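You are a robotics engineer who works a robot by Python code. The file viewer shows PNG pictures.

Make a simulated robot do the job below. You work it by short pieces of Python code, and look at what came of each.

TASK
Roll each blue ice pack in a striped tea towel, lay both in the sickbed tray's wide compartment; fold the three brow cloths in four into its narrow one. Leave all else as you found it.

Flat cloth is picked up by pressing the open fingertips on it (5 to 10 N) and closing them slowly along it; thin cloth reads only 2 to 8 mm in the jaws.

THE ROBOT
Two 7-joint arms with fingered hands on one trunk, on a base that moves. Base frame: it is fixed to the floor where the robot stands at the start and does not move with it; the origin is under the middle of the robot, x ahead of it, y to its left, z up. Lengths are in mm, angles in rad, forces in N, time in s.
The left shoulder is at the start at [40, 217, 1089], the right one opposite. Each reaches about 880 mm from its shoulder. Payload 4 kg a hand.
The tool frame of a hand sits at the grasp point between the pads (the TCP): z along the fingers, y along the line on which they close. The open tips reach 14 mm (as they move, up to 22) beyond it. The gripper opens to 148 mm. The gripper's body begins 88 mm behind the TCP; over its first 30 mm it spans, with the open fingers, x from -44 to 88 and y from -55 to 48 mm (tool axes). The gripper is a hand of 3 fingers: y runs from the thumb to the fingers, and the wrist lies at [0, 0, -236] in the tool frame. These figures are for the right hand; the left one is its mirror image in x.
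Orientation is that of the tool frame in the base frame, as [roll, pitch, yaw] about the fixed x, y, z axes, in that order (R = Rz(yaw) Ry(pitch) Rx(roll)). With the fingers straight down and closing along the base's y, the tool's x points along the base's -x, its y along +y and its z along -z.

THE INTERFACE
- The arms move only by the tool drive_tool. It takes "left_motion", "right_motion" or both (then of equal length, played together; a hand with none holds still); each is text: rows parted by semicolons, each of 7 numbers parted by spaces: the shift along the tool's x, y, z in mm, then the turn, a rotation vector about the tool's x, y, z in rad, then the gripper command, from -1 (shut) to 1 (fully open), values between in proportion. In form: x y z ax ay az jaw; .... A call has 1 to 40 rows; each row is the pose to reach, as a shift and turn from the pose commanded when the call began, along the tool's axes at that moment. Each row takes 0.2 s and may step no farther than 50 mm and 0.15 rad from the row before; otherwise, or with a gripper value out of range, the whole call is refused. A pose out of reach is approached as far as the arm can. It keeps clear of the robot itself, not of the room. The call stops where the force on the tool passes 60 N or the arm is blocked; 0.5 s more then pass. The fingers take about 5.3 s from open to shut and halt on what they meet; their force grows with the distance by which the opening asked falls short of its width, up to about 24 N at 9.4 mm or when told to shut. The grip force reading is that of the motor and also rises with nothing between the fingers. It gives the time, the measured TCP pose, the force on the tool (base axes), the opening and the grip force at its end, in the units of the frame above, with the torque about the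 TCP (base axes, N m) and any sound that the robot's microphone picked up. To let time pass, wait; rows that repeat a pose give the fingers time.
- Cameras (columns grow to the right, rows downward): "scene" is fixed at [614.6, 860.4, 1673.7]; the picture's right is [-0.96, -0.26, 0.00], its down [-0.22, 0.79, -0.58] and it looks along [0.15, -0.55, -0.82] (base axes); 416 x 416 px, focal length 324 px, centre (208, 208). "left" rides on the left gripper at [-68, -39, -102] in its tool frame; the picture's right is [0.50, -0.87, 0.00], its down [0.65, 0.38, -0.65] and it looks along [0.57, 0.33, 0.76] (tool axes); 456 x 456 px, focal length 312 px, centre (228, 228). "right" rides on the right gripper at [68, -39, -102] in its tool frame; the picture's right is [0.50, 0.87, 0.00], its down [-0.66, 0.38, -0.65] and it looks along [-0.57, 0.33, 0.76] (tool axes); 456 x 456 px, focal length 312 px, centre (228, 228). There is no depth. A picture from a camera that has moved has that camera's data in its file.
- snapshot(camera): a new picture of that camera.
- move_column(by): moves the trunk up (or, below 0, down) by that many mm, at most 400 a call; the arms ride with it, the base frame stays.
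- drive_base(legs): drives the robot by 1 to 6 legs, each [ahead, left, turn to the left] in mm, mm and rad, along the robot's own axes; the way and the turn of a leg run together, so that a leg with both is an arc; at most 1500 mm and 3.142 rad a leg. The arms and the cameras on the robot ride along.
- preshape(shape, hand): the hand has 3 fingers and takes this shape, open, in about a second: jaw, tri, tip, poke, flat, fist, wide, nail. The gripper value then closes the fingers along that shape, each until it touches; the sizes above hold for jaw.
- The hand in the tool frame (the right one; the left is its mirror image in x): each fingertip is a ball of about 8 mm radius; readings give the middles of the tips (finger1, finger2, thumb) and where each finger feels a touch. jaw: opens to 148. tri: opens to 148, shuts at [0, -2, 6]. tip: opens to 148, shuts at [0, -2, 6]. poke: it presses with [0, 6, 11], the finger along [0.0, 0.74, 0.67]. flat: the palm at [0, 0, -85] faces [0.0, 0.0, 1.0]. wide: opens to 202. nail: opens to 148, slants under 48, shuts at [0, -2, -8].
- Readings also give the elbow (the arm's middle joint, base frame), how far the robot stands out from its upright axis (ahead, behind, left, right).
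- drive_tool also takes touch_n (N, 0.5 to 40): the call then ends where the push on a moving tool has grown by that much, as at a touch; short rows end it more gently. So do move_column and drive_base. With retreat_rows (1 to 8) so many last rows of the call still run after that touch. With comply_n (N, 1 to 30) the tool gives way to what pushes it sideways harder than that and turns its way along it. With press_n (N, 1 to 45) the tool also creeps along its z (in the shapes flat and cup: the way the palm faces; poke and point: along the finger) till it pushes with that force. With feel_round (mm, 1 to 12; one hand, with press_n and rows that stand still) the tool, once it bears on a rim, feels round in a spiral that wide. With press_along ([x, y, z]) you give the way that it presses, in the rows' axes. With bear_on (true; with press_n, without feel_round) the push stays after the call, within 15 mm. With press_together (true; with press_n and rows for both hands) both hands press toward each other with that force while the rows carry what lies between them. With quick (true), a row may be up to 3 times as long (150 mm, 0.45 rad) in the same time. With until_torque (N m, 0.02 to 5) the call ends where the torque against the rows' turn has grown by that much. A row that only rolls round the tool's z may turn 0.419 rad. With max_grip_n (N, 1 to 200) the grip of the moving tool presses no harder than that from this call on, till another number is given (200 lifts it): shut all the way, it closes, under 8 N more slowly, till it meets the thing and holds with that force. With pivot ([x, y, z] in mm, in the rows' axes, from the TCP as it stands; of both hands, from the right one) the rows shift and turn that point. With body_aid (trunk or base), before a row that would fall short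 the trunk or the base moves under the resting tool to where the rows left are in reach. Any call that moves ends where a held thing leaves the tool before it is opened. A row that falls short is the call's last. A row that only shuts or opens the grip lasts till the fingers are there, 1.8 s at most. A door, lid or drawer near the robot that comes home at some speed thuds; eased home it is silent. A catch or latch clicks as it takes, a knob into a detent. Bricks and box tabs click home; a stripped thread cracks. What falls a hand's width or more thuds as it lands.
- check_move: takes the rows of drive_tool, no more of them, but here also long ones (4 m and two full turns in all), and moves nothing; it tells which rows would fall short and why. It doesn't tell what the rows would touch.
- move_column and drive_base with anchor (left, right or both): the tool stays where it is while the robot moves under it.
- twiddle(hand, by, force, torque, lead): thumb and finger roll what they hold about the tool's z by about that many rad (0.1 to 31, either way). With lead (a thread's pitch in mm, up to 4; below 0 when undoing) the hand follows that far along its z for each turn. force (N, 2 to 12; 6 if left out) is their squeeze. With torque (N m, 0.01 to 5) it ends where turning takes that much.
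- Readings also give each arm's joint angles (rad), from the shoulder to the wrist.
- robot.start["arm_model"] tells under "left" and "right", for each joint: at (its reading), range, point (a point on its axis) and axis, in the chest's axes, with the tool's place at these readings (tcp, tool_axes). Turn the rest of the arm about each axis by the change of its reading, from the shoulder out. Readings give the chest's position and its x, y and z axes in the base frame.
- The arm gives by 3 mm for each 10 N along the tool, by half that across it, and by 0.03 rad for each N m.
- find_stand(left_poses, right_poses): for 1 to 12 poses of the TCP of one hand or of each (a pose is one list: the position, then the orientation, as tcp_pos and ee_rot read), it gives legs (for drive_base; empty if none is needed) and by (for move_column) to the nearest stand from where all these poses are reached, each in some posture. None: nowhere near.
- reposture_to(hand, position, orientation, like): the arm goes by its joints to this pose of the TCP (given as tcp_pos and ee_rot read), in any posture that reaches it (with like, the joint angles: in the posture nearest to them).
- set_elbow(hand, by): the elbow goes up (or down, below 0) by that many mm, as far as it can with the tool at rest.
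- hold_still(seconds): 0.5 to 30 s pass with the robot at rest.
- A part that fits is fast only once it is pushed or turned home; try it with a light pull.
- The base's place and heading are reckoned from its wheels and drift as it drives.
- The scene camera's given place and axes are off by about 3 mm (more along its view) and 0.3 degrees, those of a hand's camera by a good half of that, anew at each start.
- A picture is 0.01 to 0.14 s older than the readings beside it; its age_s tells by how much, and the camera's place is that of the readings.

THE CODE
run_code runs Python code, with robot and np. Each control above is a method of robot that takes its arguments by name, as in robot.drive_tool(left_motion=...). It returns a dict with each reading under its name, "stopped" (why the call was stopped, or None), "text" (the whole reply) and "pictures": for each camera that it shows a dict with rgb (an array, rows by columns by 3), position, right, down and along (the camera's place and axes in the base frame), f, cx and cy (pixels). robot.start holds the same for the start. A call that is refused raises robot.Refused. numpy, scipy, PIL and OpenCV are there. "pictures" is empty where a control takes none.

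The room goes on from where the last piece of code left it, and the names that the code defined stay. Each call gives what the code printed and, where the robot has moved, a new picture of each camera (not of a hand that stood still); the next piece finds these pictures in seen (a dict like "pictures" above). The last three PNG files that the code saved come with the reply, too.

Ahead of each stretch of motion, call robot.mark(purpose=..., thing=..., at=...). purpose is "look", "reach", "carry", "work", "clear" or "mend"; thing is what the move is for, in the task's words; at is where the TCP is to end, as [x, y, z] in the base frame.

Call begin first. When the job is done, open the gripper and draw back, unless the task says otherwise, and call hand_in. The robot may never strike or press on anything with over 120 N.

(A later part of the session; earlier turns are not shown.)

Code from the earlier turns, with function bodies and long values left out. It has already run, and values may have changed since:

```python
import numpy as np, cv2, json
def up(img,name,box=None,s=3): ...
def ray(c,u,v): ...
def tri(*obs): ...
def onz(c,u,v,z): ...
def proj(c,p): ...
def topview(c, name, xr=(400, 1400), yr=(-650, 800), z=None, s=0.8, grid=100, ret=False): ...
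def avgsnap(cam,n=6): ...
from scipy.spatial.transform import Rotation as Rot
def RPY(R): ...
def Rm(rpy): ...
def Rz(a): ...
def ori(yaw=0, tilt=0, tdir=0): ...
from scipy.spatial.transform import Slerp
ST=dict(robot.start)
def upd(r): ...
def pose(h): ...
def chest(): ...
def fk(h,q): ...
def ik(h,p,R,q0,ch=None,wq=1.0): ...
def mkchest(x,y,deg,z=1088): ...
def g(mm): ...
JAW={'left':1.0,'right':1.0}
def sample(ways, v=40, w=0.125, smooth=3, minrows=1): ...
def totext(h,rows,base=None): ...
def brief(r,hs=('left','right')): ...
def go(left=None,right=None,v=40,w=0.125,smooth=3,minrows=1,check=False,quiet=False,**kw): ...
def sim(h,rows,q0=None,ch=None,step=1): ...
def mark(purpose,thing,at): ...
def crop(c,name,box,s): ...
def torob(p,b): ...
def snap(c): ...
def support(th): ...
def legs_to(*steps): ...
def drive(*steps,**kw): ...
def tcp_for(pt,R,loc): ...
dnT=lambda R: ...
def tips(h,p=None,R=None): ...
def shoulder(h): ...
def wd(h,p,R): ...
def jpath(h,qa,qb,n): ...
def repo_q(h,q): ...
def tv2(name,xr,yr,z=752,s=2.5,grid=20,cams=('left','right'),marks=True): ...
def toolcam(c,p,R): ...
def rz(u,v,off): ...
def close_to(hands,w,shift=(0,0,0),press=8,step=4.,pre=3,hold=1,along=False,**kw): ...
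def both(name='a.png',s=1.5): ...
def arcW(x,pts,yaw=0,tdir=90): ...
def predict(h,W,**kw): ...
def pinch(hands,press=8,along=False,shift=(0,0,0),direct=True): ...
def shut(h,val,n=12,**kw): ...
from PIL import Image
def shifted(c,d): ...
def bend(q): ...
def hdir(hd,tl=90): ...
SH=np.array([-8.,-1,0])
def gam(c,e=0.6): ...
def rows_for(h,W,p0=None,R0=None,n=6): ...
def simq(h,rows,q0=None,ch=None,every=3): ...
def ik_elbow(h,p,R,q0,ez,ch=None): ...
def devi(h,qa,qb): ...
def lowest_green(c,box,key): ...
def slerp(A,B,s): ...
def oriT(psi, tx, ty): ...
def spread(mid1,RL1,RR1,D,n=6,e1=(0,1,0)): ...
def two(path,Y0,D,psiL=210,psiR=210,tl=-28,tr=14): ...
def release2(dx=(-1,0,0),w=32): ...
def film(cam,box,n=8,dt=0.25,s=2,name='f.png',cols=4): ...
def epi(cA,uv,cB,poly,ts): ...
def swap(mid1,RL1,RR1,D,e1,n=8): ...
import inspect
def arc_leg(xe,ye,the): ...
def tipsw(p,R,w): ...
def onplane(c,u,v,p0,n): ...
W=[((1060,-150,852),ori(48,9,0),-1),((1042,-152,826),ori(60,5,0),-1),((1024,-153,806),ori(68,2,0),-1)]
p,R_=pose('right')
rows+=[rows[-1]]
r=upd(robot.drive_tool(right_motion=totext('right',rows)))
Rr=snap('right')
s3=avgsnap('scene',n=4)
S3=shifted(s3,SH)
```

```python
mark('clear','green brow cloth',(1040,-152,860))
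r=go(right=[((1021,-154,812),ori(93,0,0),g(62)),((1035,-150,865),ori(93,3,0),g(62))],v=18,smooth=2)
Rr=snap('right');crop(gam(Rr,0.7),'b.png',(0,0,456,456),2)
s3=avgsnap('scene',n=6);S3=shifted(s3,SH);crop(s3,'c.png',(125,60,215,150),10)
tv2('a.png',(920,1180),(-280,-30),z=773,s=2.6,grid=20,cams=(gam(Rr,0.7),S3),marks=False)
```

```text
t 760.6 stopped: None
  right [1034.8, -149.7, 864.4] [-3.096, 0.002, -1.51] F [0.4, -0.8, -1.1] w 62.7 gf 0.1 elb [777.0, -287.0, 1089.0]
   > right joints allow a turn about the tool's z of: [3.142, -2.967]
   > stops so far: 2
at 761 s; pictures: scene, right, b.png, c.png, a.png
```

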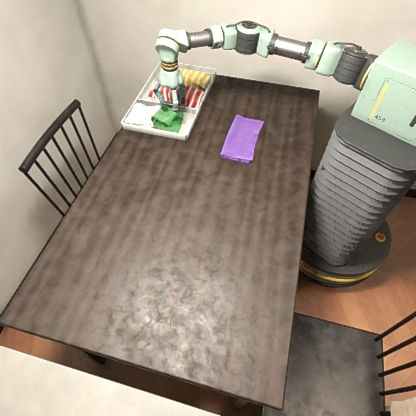

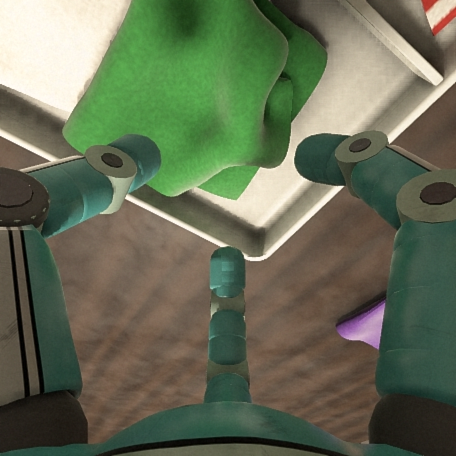

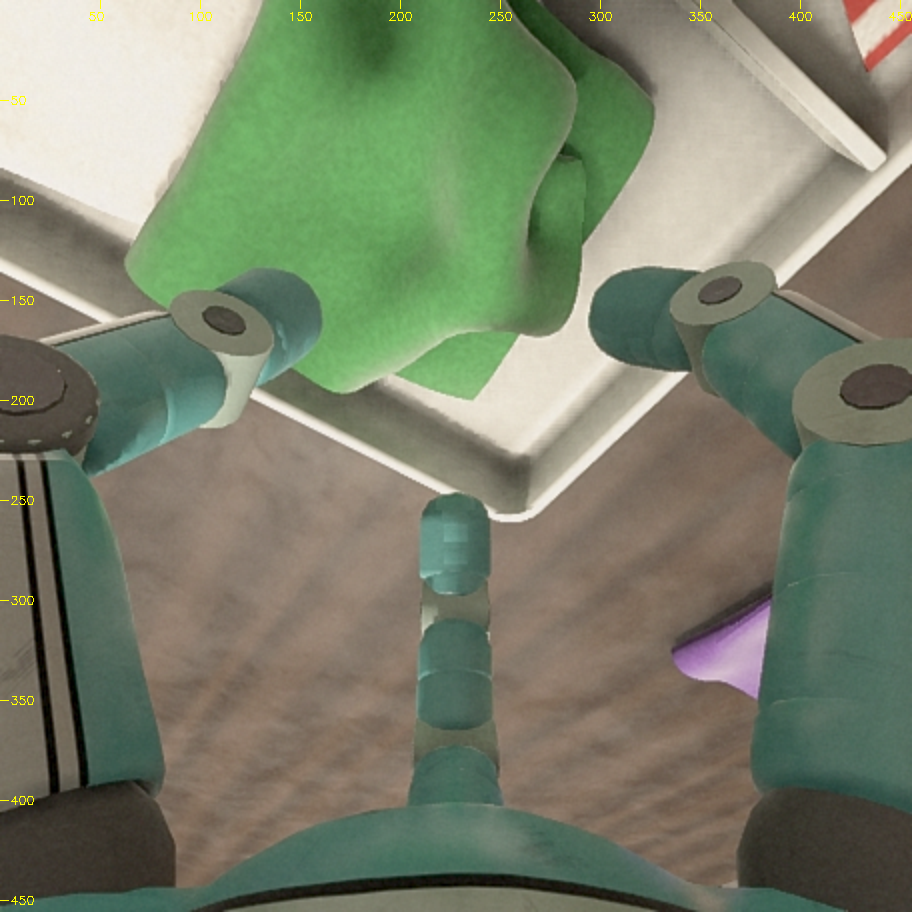

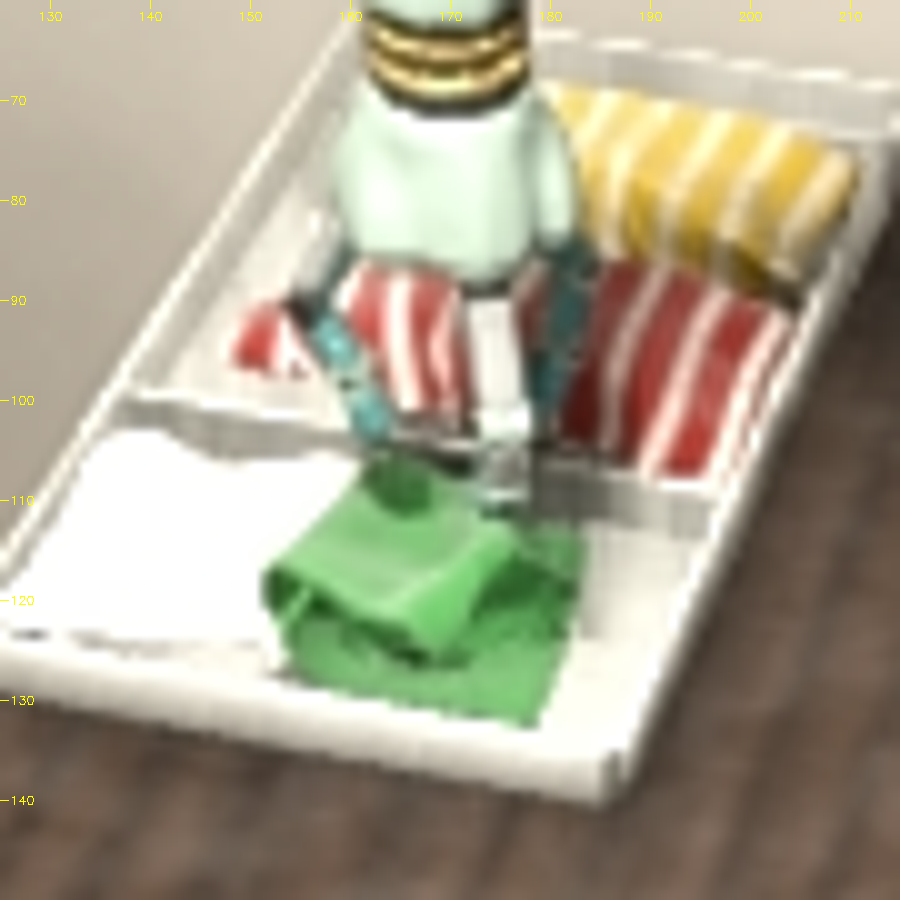

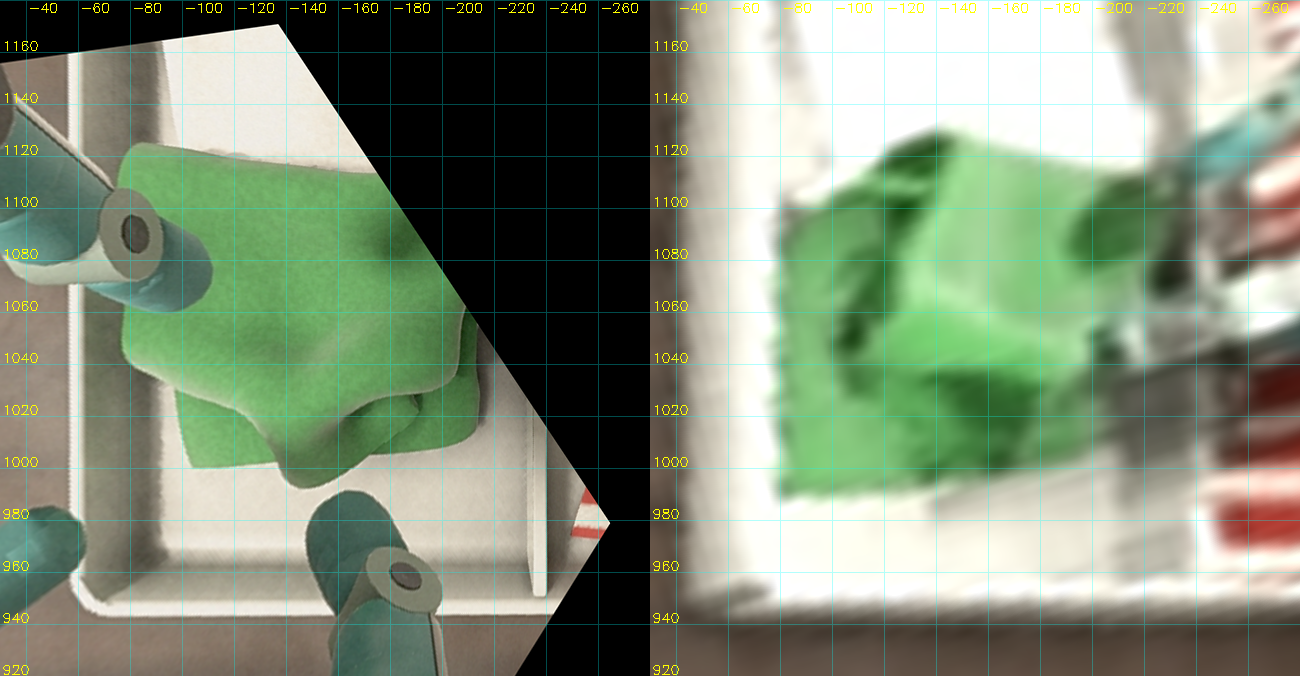

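```python
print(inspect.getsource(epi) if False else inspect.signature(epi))
ims=[]
S8=avgsnap('scene',n=12);S8=shifted(S8,SH)
box=(145,100,190,140);sc_=20
im=np.array(Image.fromarray(np.asarray(S8['rgb']).astype(np.uint8)).crop(box).resize(((box[2]-box[0])*sc_,(box[3]-box[1])*sc_),Image.LANCZOS))
pts={'nose':(272,167),'valley+':(240,166),'fin+':(172,196),'fold+':(64,133),'fin-':(287,42),'corner-':(288,79),'low+':(236,199),'low-':(327,55)}
cols=[(255,0,0),(255,128,0),(255,255,0),(0,0,255),(255,0,255),(0,255,255),(0,0,0),(128,128,128)]
for (k,uv),col in zip(pts.items(),cols):
    out=[]
    for z in (765,775,785,795,805,815):
        P=onz(Rr,*uv,z);u,v=proj(S8,P);out.append(P.round().tolist())
        cv2.circle(im,(int((u-box[0])*sc_),int((v-box[1])*sc_)),3 if z!=785 else 6,col,-1)
    print(k,col,out)
Image.fromarray(im).save('a.png')
```

```text
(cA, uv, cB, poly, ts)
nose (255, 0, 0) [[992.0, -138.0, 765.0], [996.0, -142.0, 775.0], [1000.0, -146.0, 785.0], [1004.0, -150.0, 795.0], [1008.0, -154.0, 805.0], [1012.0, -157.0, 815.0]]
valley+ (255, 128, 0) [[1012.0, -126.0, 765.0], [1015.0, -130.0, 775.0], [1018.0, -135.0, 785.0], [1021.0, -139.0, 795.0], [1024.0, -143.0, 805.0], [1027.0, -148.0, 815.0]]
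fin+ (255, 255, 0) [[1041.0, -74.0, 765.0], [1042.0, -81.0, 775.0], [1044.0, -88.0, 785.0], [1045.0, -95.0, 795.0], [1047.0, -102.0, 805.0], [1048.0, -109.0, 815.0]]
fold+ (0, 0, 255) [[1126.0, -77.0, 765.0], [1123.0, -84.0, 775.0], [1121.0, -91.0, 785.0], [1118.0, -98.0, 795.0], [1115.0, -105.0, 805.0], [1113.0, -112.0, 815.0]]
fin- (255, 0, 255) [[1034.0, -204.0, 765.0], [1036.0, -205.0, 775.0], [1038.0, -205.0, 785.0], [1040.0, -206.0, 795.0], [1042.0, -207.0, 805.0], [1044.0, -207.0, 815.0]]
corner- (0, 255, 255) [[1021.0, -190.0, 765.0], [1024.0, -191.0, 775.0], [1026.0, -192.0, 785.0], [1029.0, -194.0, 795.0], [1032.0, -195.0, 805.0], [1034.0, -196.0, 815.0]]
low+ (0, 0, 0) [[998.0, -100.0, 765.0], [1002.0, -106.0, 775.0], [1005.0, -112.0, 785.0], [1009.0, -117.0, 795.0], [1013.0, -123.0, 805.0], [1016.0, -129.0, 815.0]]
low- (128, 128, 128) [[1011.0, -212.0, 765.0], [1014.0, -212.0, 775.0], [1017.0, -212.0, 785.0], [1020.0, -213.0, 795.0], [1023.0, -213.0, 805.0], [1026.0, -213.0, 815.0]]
at 761 s; pictures: a.png
```

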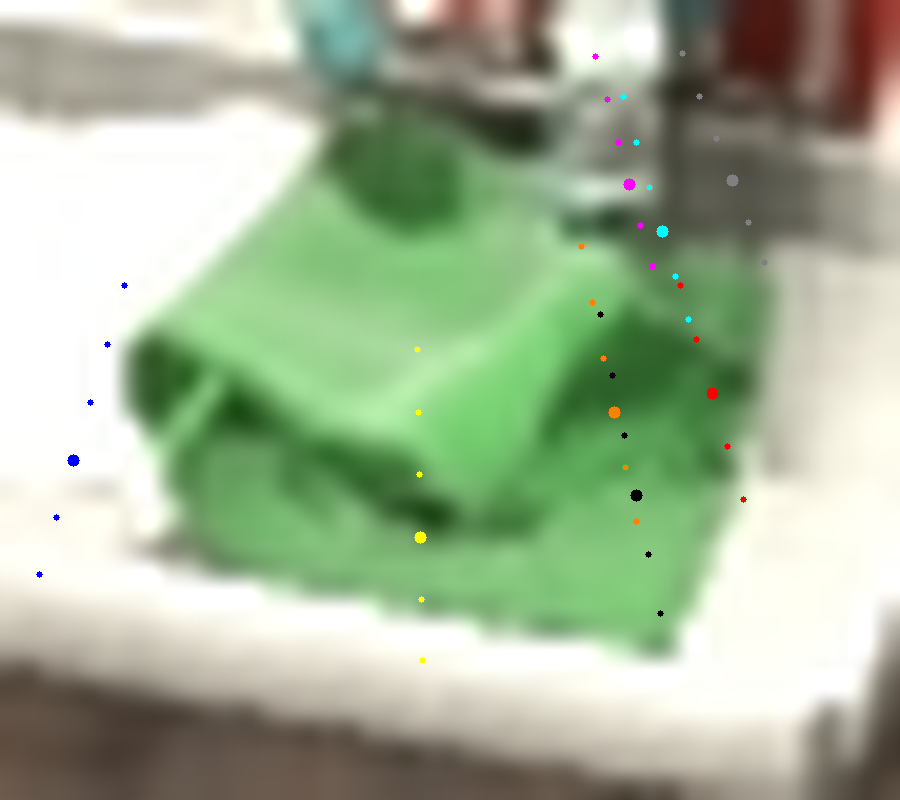

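```python
L8=avgsnap('left',n=12)
box=(175,272,225,306);sc_=20
im=np.array(Image.fromarray(np.asarray(gam(L8,0.75)['rgb']).astype(np.uint8)).crop(box).resize(((box[2]-box[0])*sc_,(box[3]-box[1])*sc_),Image.LANCZOS))
for (k,uv),col in zip(pts.items(),cols):
    for z in (765,775,785,795,805,815):
        P=onz(Rr,*uv,z);u,v=proj(L8,P)
        cv2.circle(im,(int((u-box[0])*sc_),int((v-box[1])*sc_)),3 if z!=785 else 6,col,-1)
for y in np.arange(-240,-60,20):
    u,v=proj(L8,np.array([953,y,781.]));cv2.circle(im,(int((u-box[0])*sc_),int((v-box[1])*sc_)),3,(255,255,255),-1)
Image.fromarray(im[::-1,::-1]).save('a.png')
crop(gam(Rr,0.6),'b.png',(130,0,360,230),4)
```

```text
at 761 s; pictures: a.png, b.png
```

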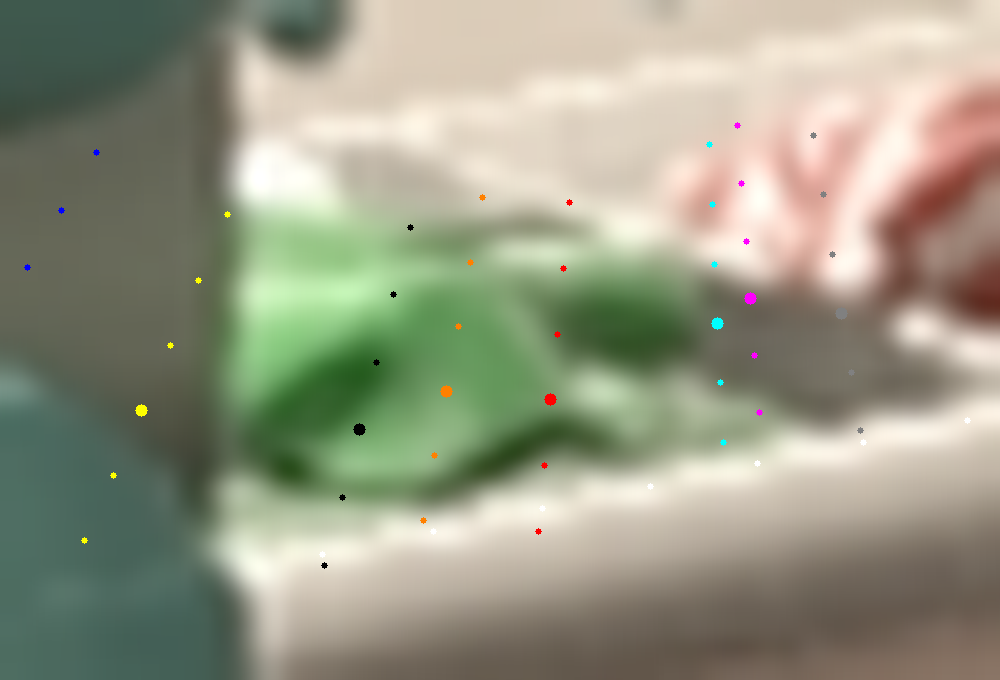

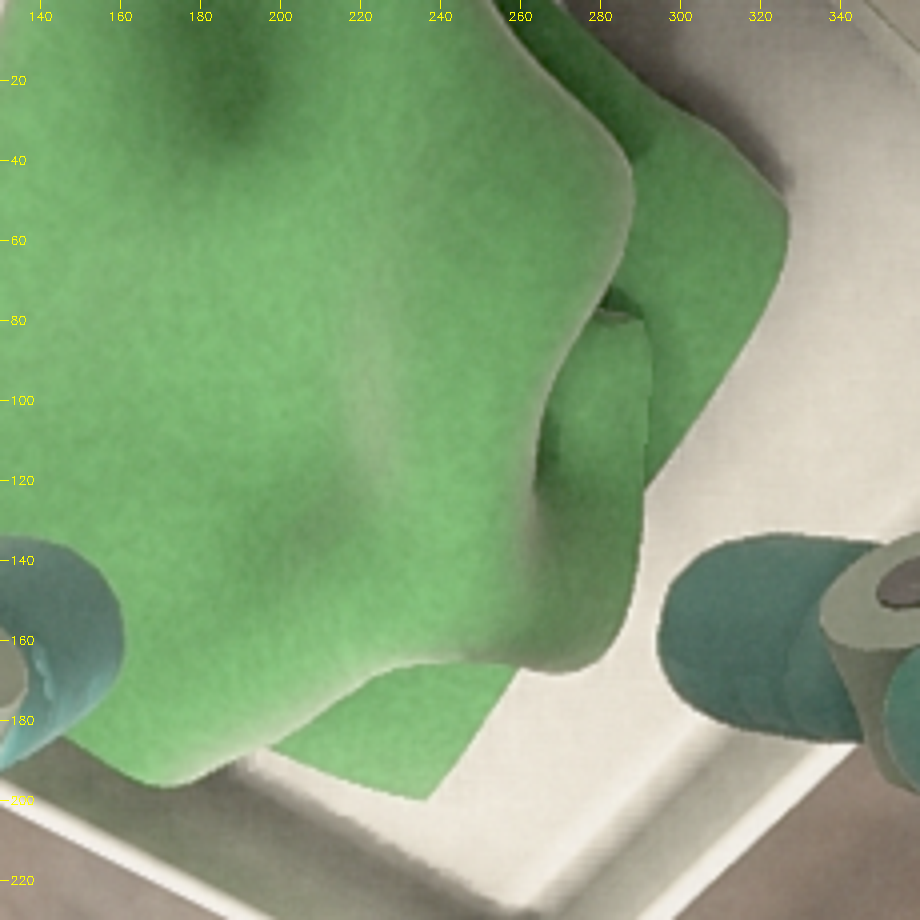

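```python
R4=ori(93,35,0)
print(tipsw(np.array([1010,-150,811.]),R4,42))
W=[((1012,-150,845),ori(93,22,0),g(48)),((1008,-150,822),R4,g(42)),((1012,-150,811),R4,g(42)),((1030,-150,810),R4,g(42)),((1050,-150,808),R4,g(42))]
q=simq('right',rows_for('right',W),every=4)
mark('mend','green brow cloth',W[-1][0])
r=go(right=W,v=10,w=0.11,smooth=2);print(tips('right'))
Rr=snap('right');crop(gam(Rr,0.7),'b.png',(0,0,456,456),2)
s3=avgsnap('scene',n=6);S3=shifted(s3,SH);crop(s3,'c.png',(125,60,215,150),10)
def leftview(name):
    L8=avgsnap('left',n=8);box=(170,272,225,310);s_=18
    im=np.array(Image.fromarray(np.asarray(gam(L8,0.75)['rgb']).astype(np.uint8)).crop(box).resize(((box[2]-box[0])*s_,(box[3]-box[1])*s_),Image.LANCZOS))
    Image.fromarray(im[::-1,::-1]).save(name)
leftview('a.png')
```

```text
[[1002.7 -175.8  798.5]
 [1000.5 -125.7  797. ]
 [1037.2 -148.5  822.7]]
[1023.0, -150.0, 855.0] err 0.0 [1.83, 1.42, -1.8, 1.2, -2.25, 1.76, 0.27] elbow [770.0, -342.0, 1075.0]
[1010.0, -150.0, 816.0] err 0.0 [1.73, 1.58, -1.89, 1.71, -2.63, 1.47, 0.9] elbow [752.0, -397.0, 1055.0]
[1040.0, -150.0, 809.0] err 0.0 [1.71, 1.53, -1.9, 1.56, -2.55, 1.36, 0.87] elbow [758.0, -382.0, 1056.0]
[1050.0, -150.0, 808.0] err 0.0 [1.7, 1.51, -1.91, 1.51, -2.52, 1.33, 0.85] elbow [760.0, -376.0, 1057.0]
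t 763.5 stopped: None
  right [1050.4, -150.2, 808.2] [-2.532, -0.03, -1.532] F [-0.4, -1.0, -0.9] w 40.9 gf 0.1 elb [757.0, -377.0, 1057.0]
   > right joints allow a turn about the tool's z of: [2.094, -3.84]
   > stops so far: 2
[[1043.5 -176.   795.9]
 [1041.9 -127.   794.4]
 [1077.  -148.7  820.1]]
at 764 s; pictures: scene, right, b.png, c.png, a.png
```

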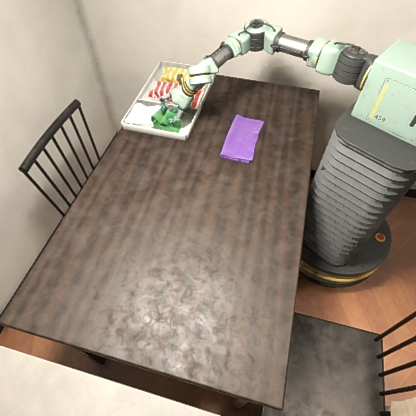

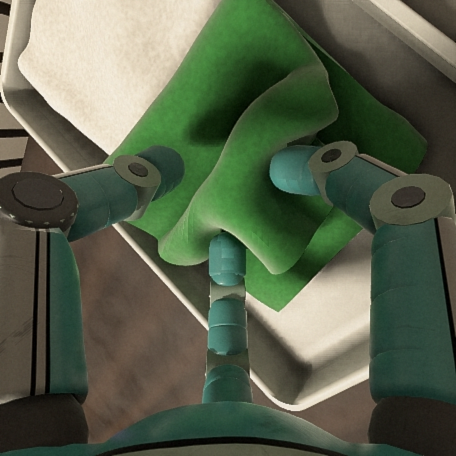

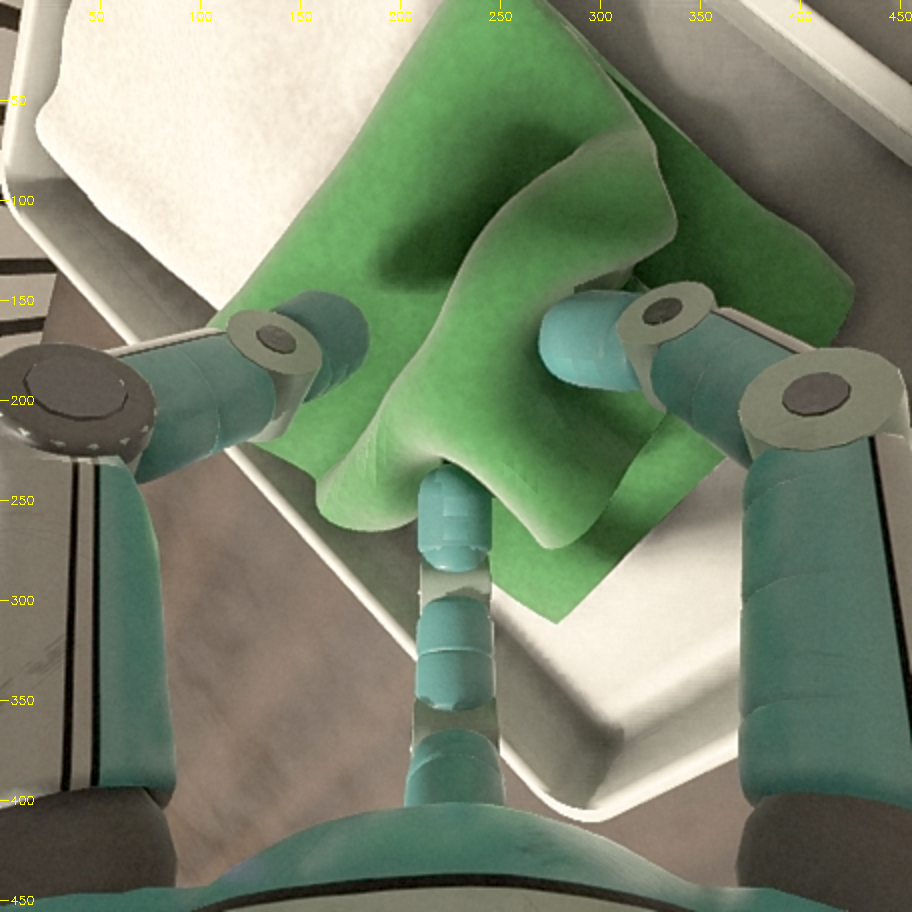

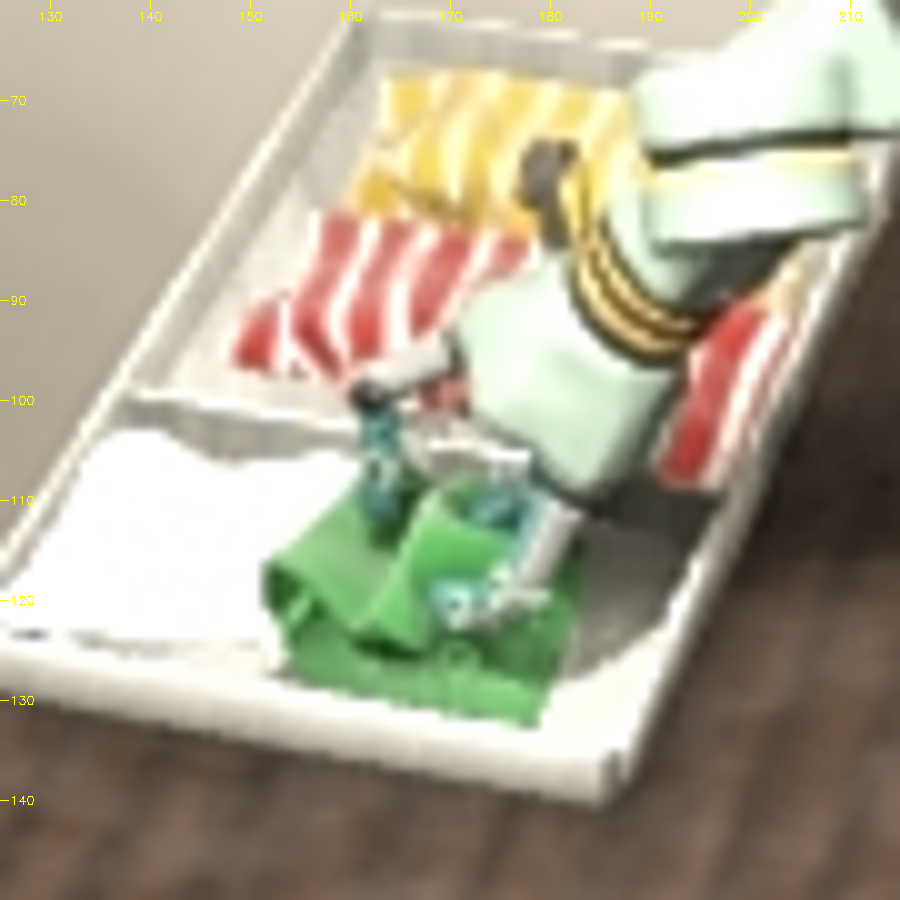

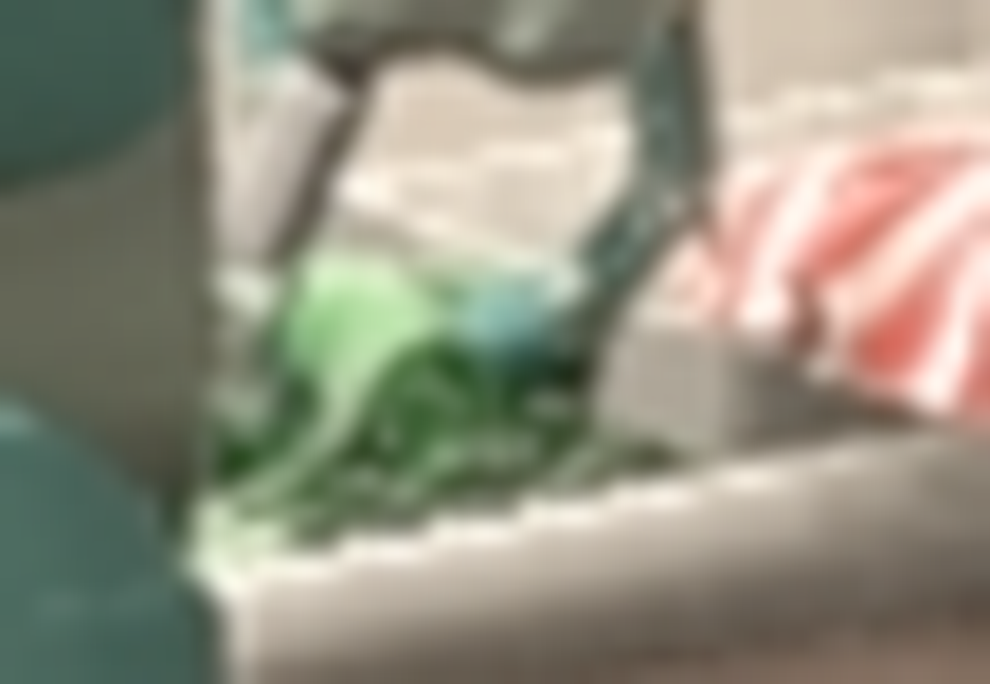

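```python
S8=shifted(avgsnap('scene',n=12),SH)
box=(145,100,190,140);sc_=20
im=np.array(Image.fromarray(np.asarray(gam(S8,0.8)['rgb']).astype(np.uint8)).crop(box).resize(((box[2]-box[0])*sc_,(box[3]-box[1])*sc_),Image.LANCZOS))
for t in tips('right'):
    u,v=proj(S8,t);cv2.circle(im,(int((u-box[0])*sc_),int((v-box[1])*sc_)),8,(255,0,255),1)
    u,v=proj(S8,np.r_[t[:2],770]);cv2.circle(im,(int((u-box[0])*sc_),int((v-box[1])*sc_)),8,(255,0,0),1)
Image.fromarray(im).save('a.png')
crop(gam(Rr,0.5),'b.png',(190,60,440,320),3.6)
tv2('c.png',(960,1160),(-250,-60),z=772,s=4,grid=20,cams=(gam(Rr,0.55),),marks=True)
```

```text
at 764 s; pictures: a.png, b.png, c.png
```

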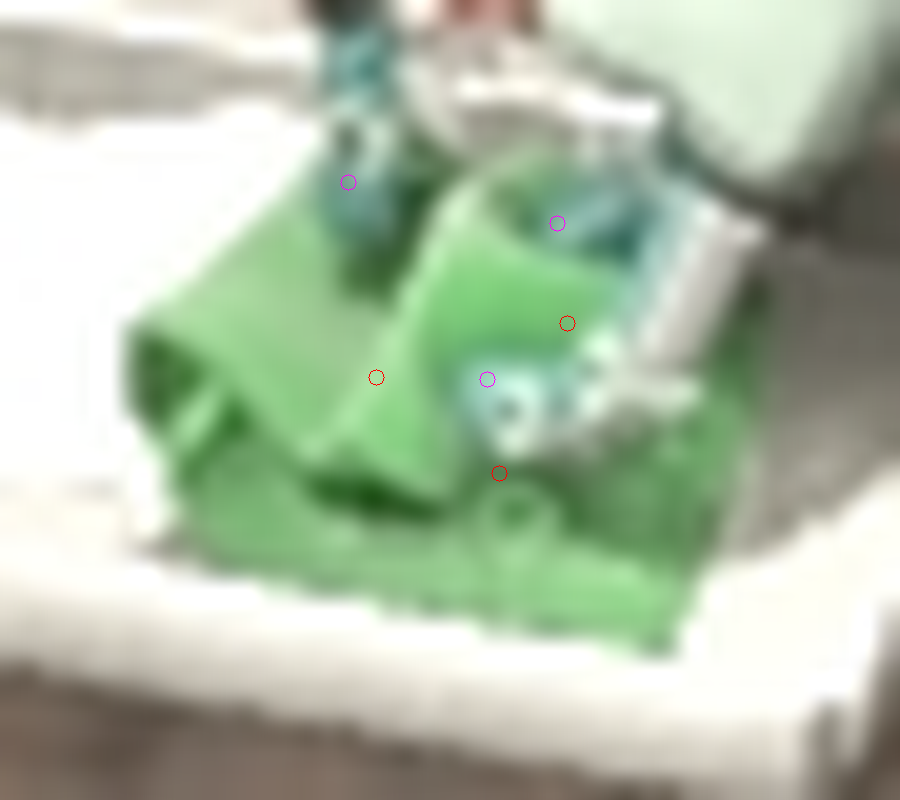

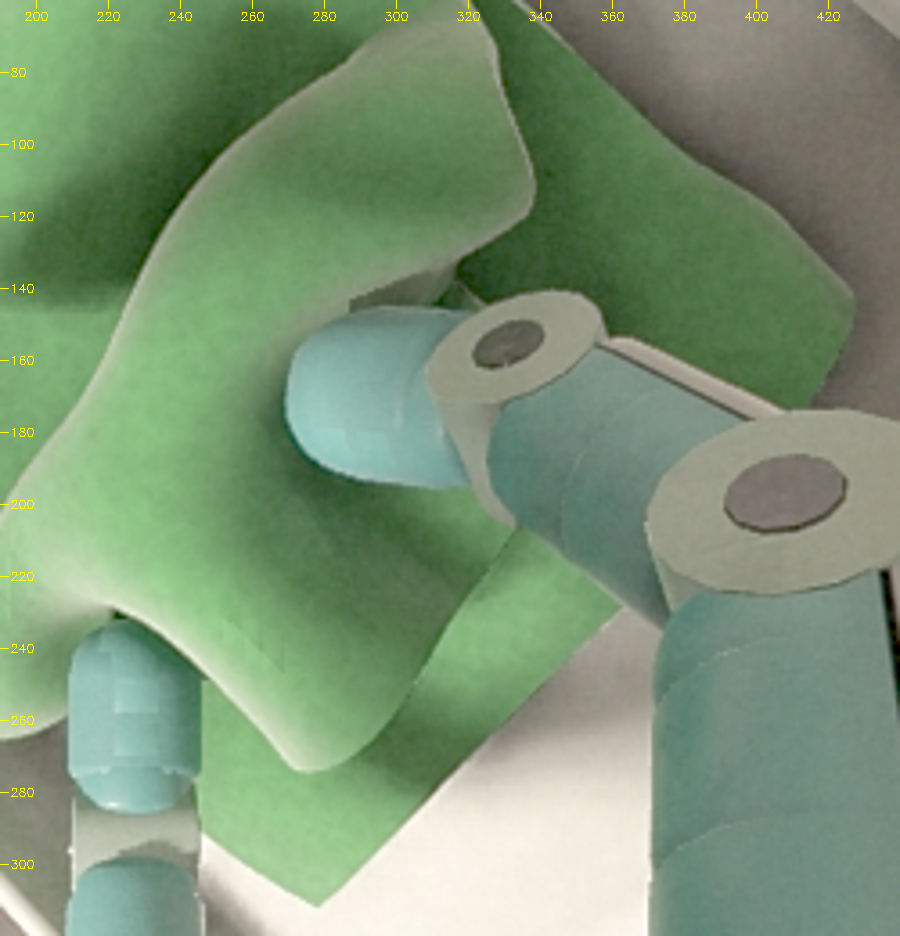

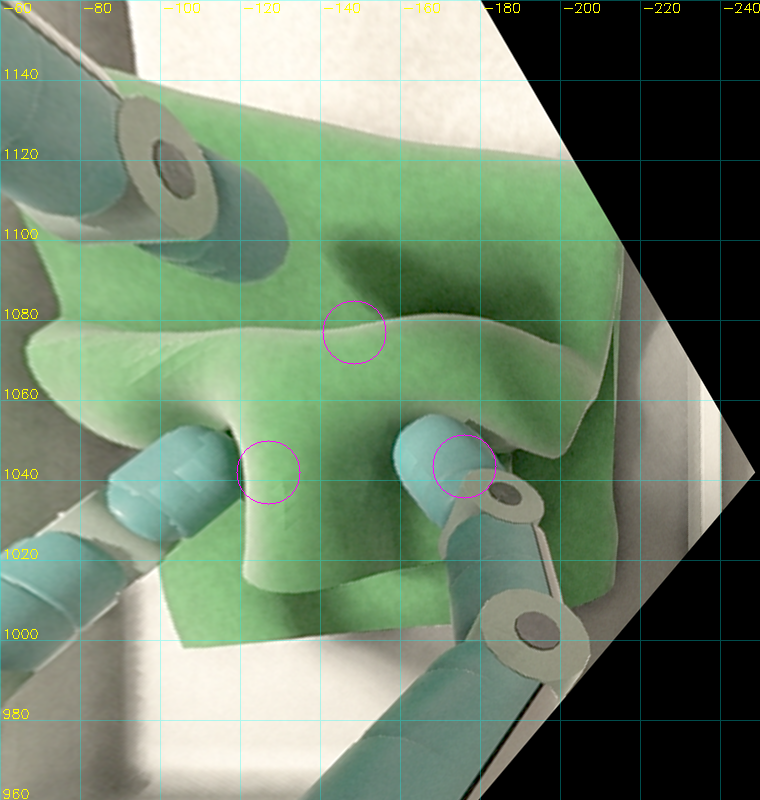

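```python
def tcp_from_fingers(F,R,w):
    t=tipsw(np.zeros(3),R,w);return np.array(F,float)-(t[0]+t[1])/2
W=[]
for F,tl,w_ in [((1039,-151,789),25,46),((1037,-151,784),14,50),((1037,-151,782),5,50)]:
    R=ori(93,tl,0);W.append((tcp_from_fingers(F,R,w_),R,g(w_)))
print([w_[0].round() for w_ in W]);q=simq('right',rows_for('right',W),every=2)
mark('mend','green brow cloth',W[-1][0])
r=go(right=W,v=8,w=0.08,smooth=2)
p,R_=pose('right')
r=upd(robot.drive_tool(right_motion=totext('right',[(p,R_,g(50))]*5),press_n=4,press_along=dnT(R_)));brief(r,['right']);print(tips('right'),ST['right_fingertips'])
print([l for l in r['text'].split('\n') if 'torque' in l or 'touch' in l])
Rr=snap('right');crop(gam(Rr,0.6),'b.png',(0,0,456,456),2)
s3=avgsnap('scene',n=6);S3=shifted(s3,SH);crop(s3,'c.png',(125,60,215,150),10)
```

```text
[array([1050., -150.,  801.]), array([1052., -150.,  794.]), array([1053., -150.,  789.])]
[1050.0, -150.0, 805.0] err 0.0 [1.67, 1.49, -1.85, 1.42, -2.41, 1.35, 0.74] elbow [763.0, -367.0, 1058.0]
[1051.0, -150.0, 797.0] err 0.0 [1.67, 1.41, -1.84, 1.2, -2.18, 1.42, 0.48] elbow [771.0, -340.0, 1061.0]
[1052.0, -150.0, 792.0] err 0.0 [1.64, 1.29, -1.84, 0.89, -1.99, 1.54, 0.19] elbow [779.0, -298.0, 1061.0]
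[1053.0, -150.0, 789.0] err 0.0 [1.6, 1.21, -1.84, 0.69, -1.91, 1.62, 0.02] elbow [781.0, -269.0, 1058.0]
t 765.8 stopped: None
  right [1053.1, -150.3, 789.8] [-3.051, -0.01, -1.518] F [0.2, -0.2, 0.9] w 49.9 gf 0.0 elb [779.0, -270.0, 1064.0]
   > right joints allow a turn about the tool's z of: [2.967, -2.967]
   > stops so far: 2
t 767.1 stopped: None
  right [1052.9, -150.1, 787.8] [-3.049, -0.01, -1.52] F [-0.1, -1.1, 1.7] w 50.4 gf 0.0 elb [779.0, -270.0, 1063.1]
   > right joints allow a turn about the tool's z of: [2.967, -2.967]
   > stops so far: 2
[[1038.6 -181.2  780.4]
 [1034.4 -122.4  780.4]
 [1086.5 -148.8  784.5]] [[30.3, 16.5, 6.2], [-28.7, 17.7, 5.5], [0.4, -33.2, 6.4]]
['left_wrist_torque: [-0.13, -0.02, -0.09]', 'right_wrist_torque: [0.09, -0.06, 0.04]']
at 767 s; pictures: scene, right, b.png, c.png
```

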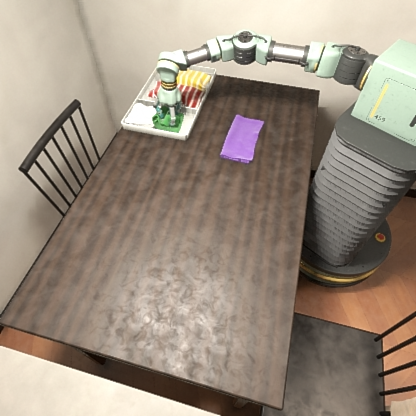

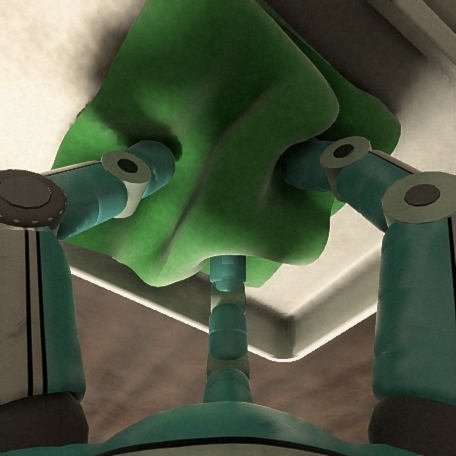

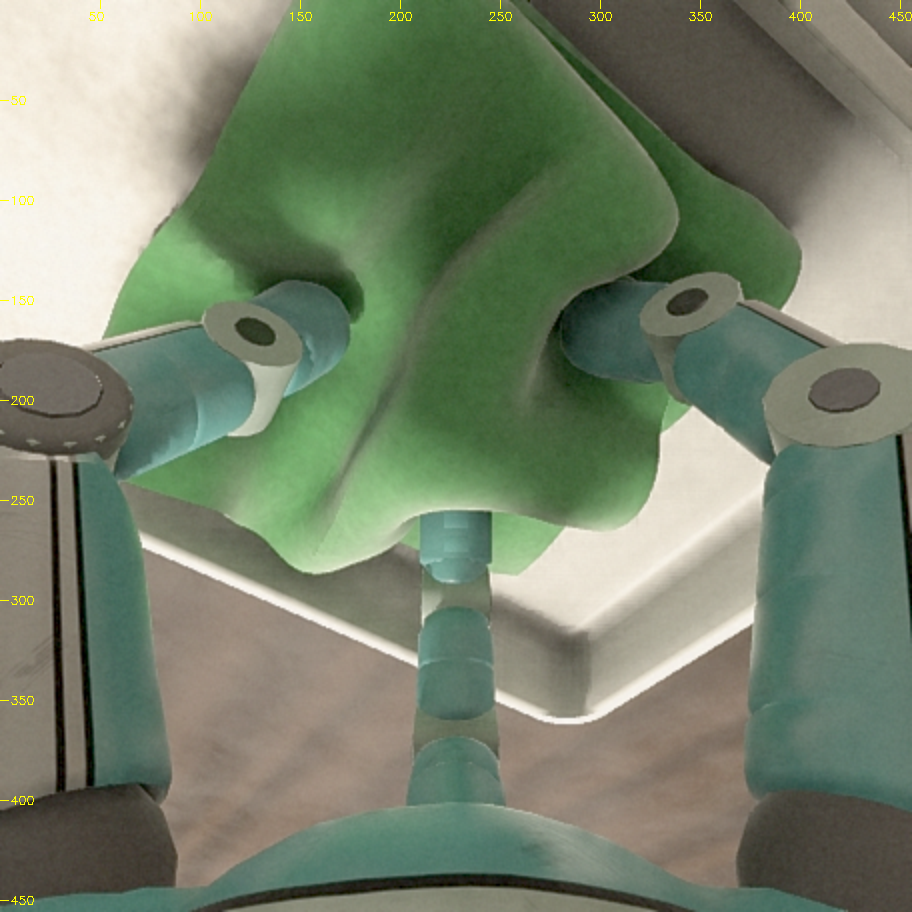

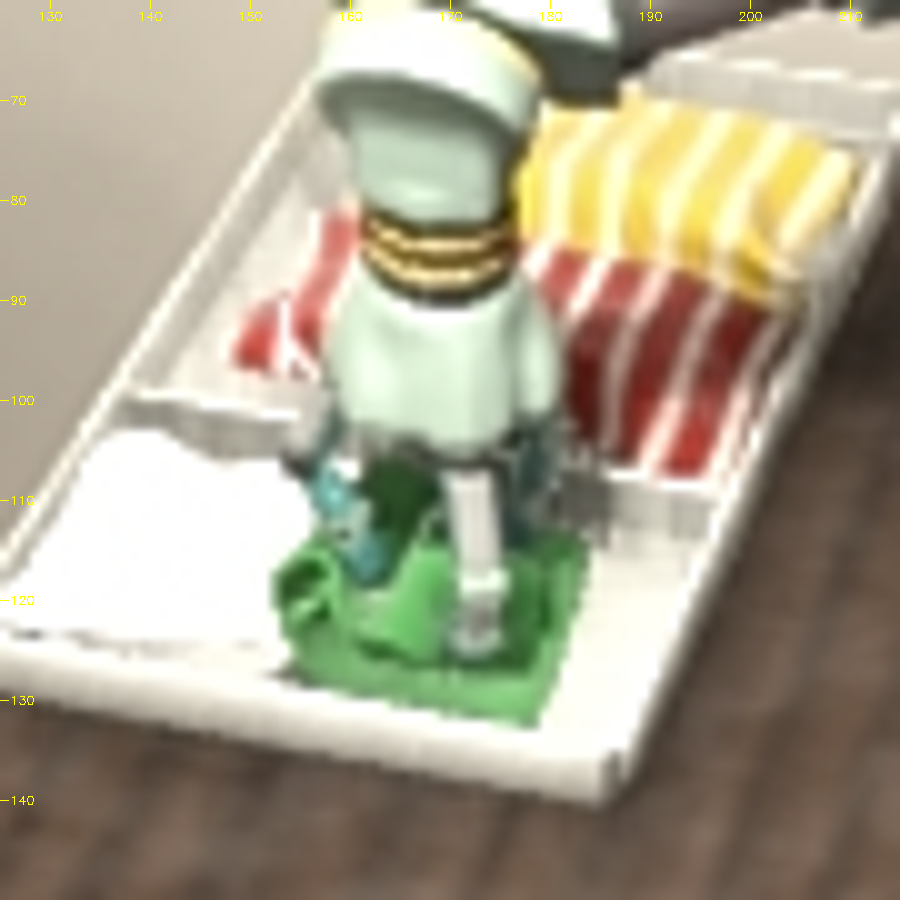

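```python
p,R_=pose('right');R5=ori(93,1.5,0)
sl=Slerp([0,1],Rot.from_matrix([R_,R5]))
rows=[(p+np.array([-1,0,-0.5])*k/3,sl(k/3).as_matrix(),g(50)) for k in range(1,4)]
rows+=[(p+np.array([-1,0,-0.5])+np.array([-14,-0.7,0])*k/9,R5,g(50+28*k/9)) for k in range(1,10)];rows+=[rows[-1]]
mark('mend','green brow cloth',rows[-1][0])
r=upd(robot.drive_tool(right_motion=totext('right',rows),press_n=4.5,press_along=dnT(R_)));JAW['right']=g(78);brief(r,['right']);print(tips('right'),ST['right_fingertips'])
Rr=snap('right');crop(gam(Rr,0.6),'b.png',(0,0,456,456),2)
s3=avgsnap('scene',n=6);S3=shifted(s3,SH);crop(s3,'c.png',(125,60,215,150),10)
tv2('a.png',(940,1160),(-250,-60),z=772,s=3.6,grid=20,cams=(gam(Rr,0.55),),marks=True)
```

```text
t 770.3 stopped: None
  right [1038.2, -150.8, 781.8] [-3.115, 0.002, -1.52] F [0.8, -0.4, 0.7] w 55.0 gf 2.9 elb [779.0, -271.0, 1061.0]
   > right joints allow a turn about the tool's z of: [2.967, -2.967]
   > stops so far: 2
[[1024.3 -179.3  777.3]
 [1024.7 -129.8  778. ]
 [1072.2 -148.7  779.1]] [[27.8, 15.4, 4.0], [-21.7, 12.5, 3.5], [-0.4, -34.0, 3.6]]
at 771 s; pictures: scene, right, b.png, c.png, a.png
```

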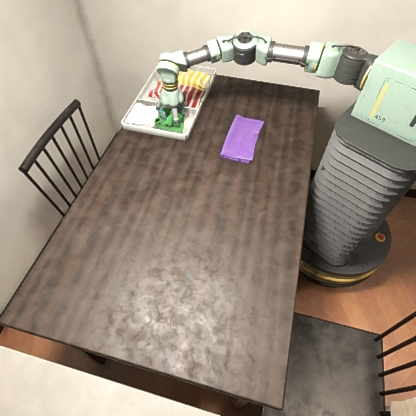

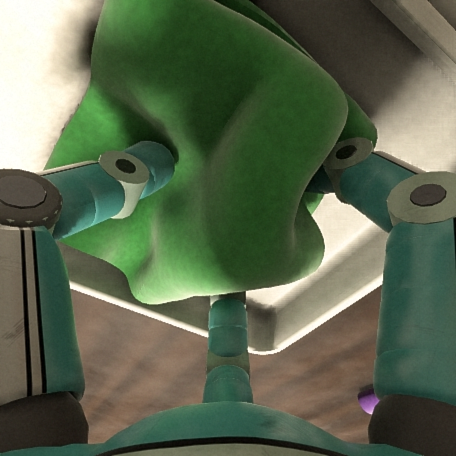

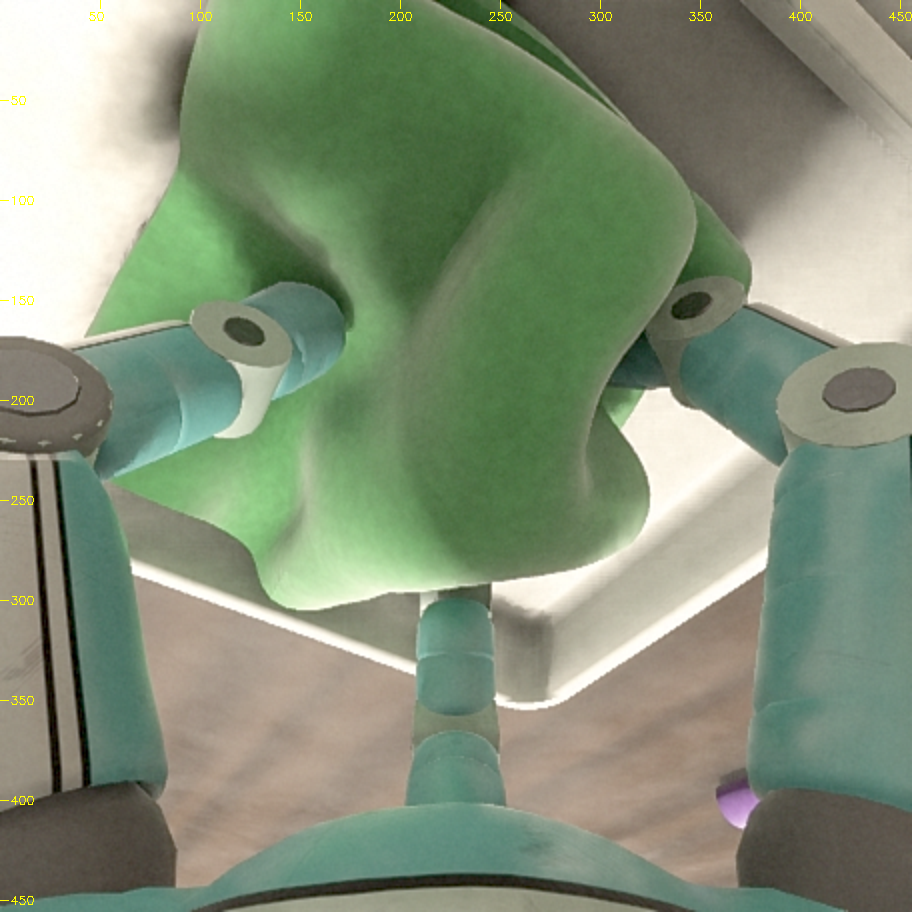

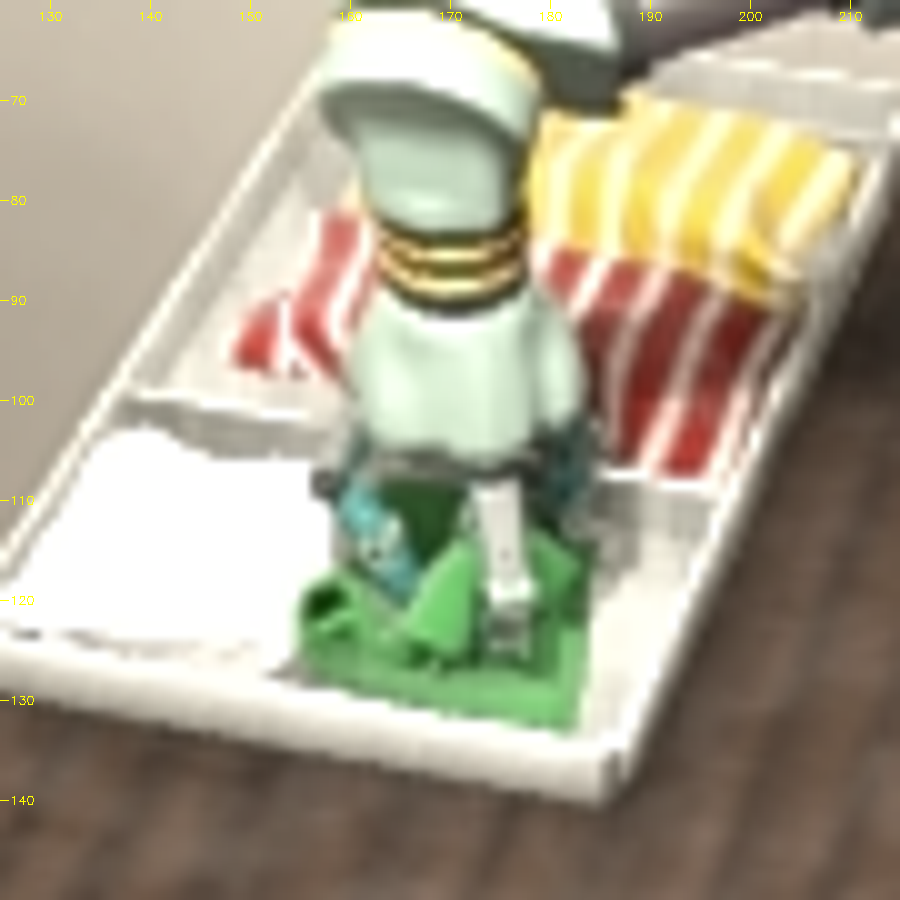

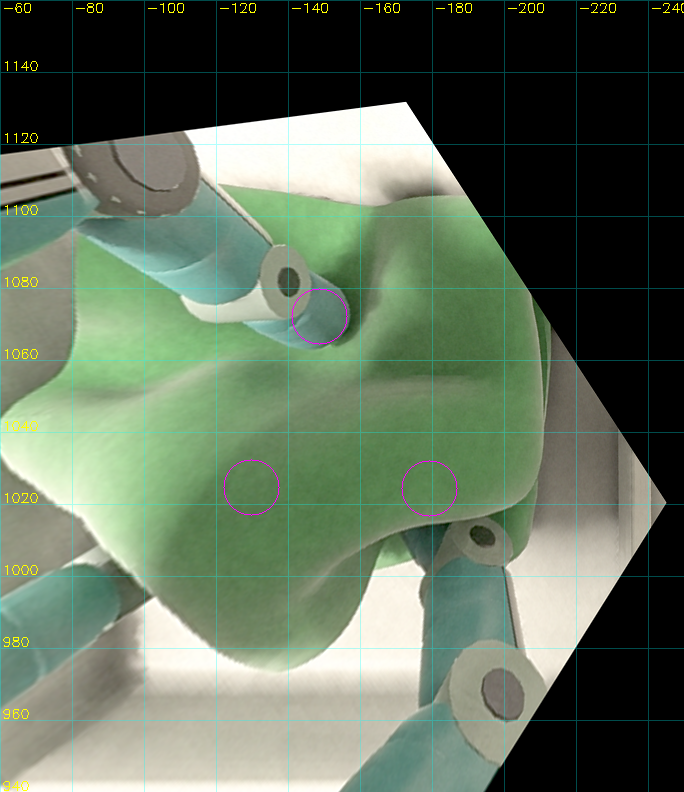

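```python
p,R_=pose('right')
rows=[(p+np.array([-0.5*k,0,0.9*k]),R_,g(78)) for k in range(1,7)];rows+=[rows[-1]]*2
mark('mend','green brow cloth',rows[-1][0])
r=upd(robot.drive_tool(right_motion=totext('right',rows)));brief(r,['right']);print(tips('right'),ST['right_fingertips'])
Rr=snap('right');crop(gam(Rr,0.6),'b.png',(0,0,456,456),2)
s3=avgsnap('scene',n=6);S3=shifted(s3,SH);crop(s3,'c.png',(125,60,215,150),10)
tv2('a.png',(940,1160),(-250,-60),z=772,s=3.6,grid=20,cams=(gam(Rr,0.55),),marks=True)
```

```text
t 772.3 stopped: None
  right [1034.7, -151.3, 786.9] [-3.115, 0.002, -1.52] F [-0.2, -0.2, -0.4] w 49.9 gf 0.7 elb [779.0, -278.0, 1064.0]
   > right joints allow a turn about the tool's z of: [2.967, -2.967]
   > stops so far: 2
[[1018.9 -182.5  780.7]
 [1020.3 -129.2  781.3]
 [1067.8 -149.8  781.5]] [[30.4, 17.5, 5.7], [-22.8, 13.4, 5.3], [0.2, -33.0, 6.3]]
at 772 s; pictures: scene, right, b.png, c.png, a.png
```

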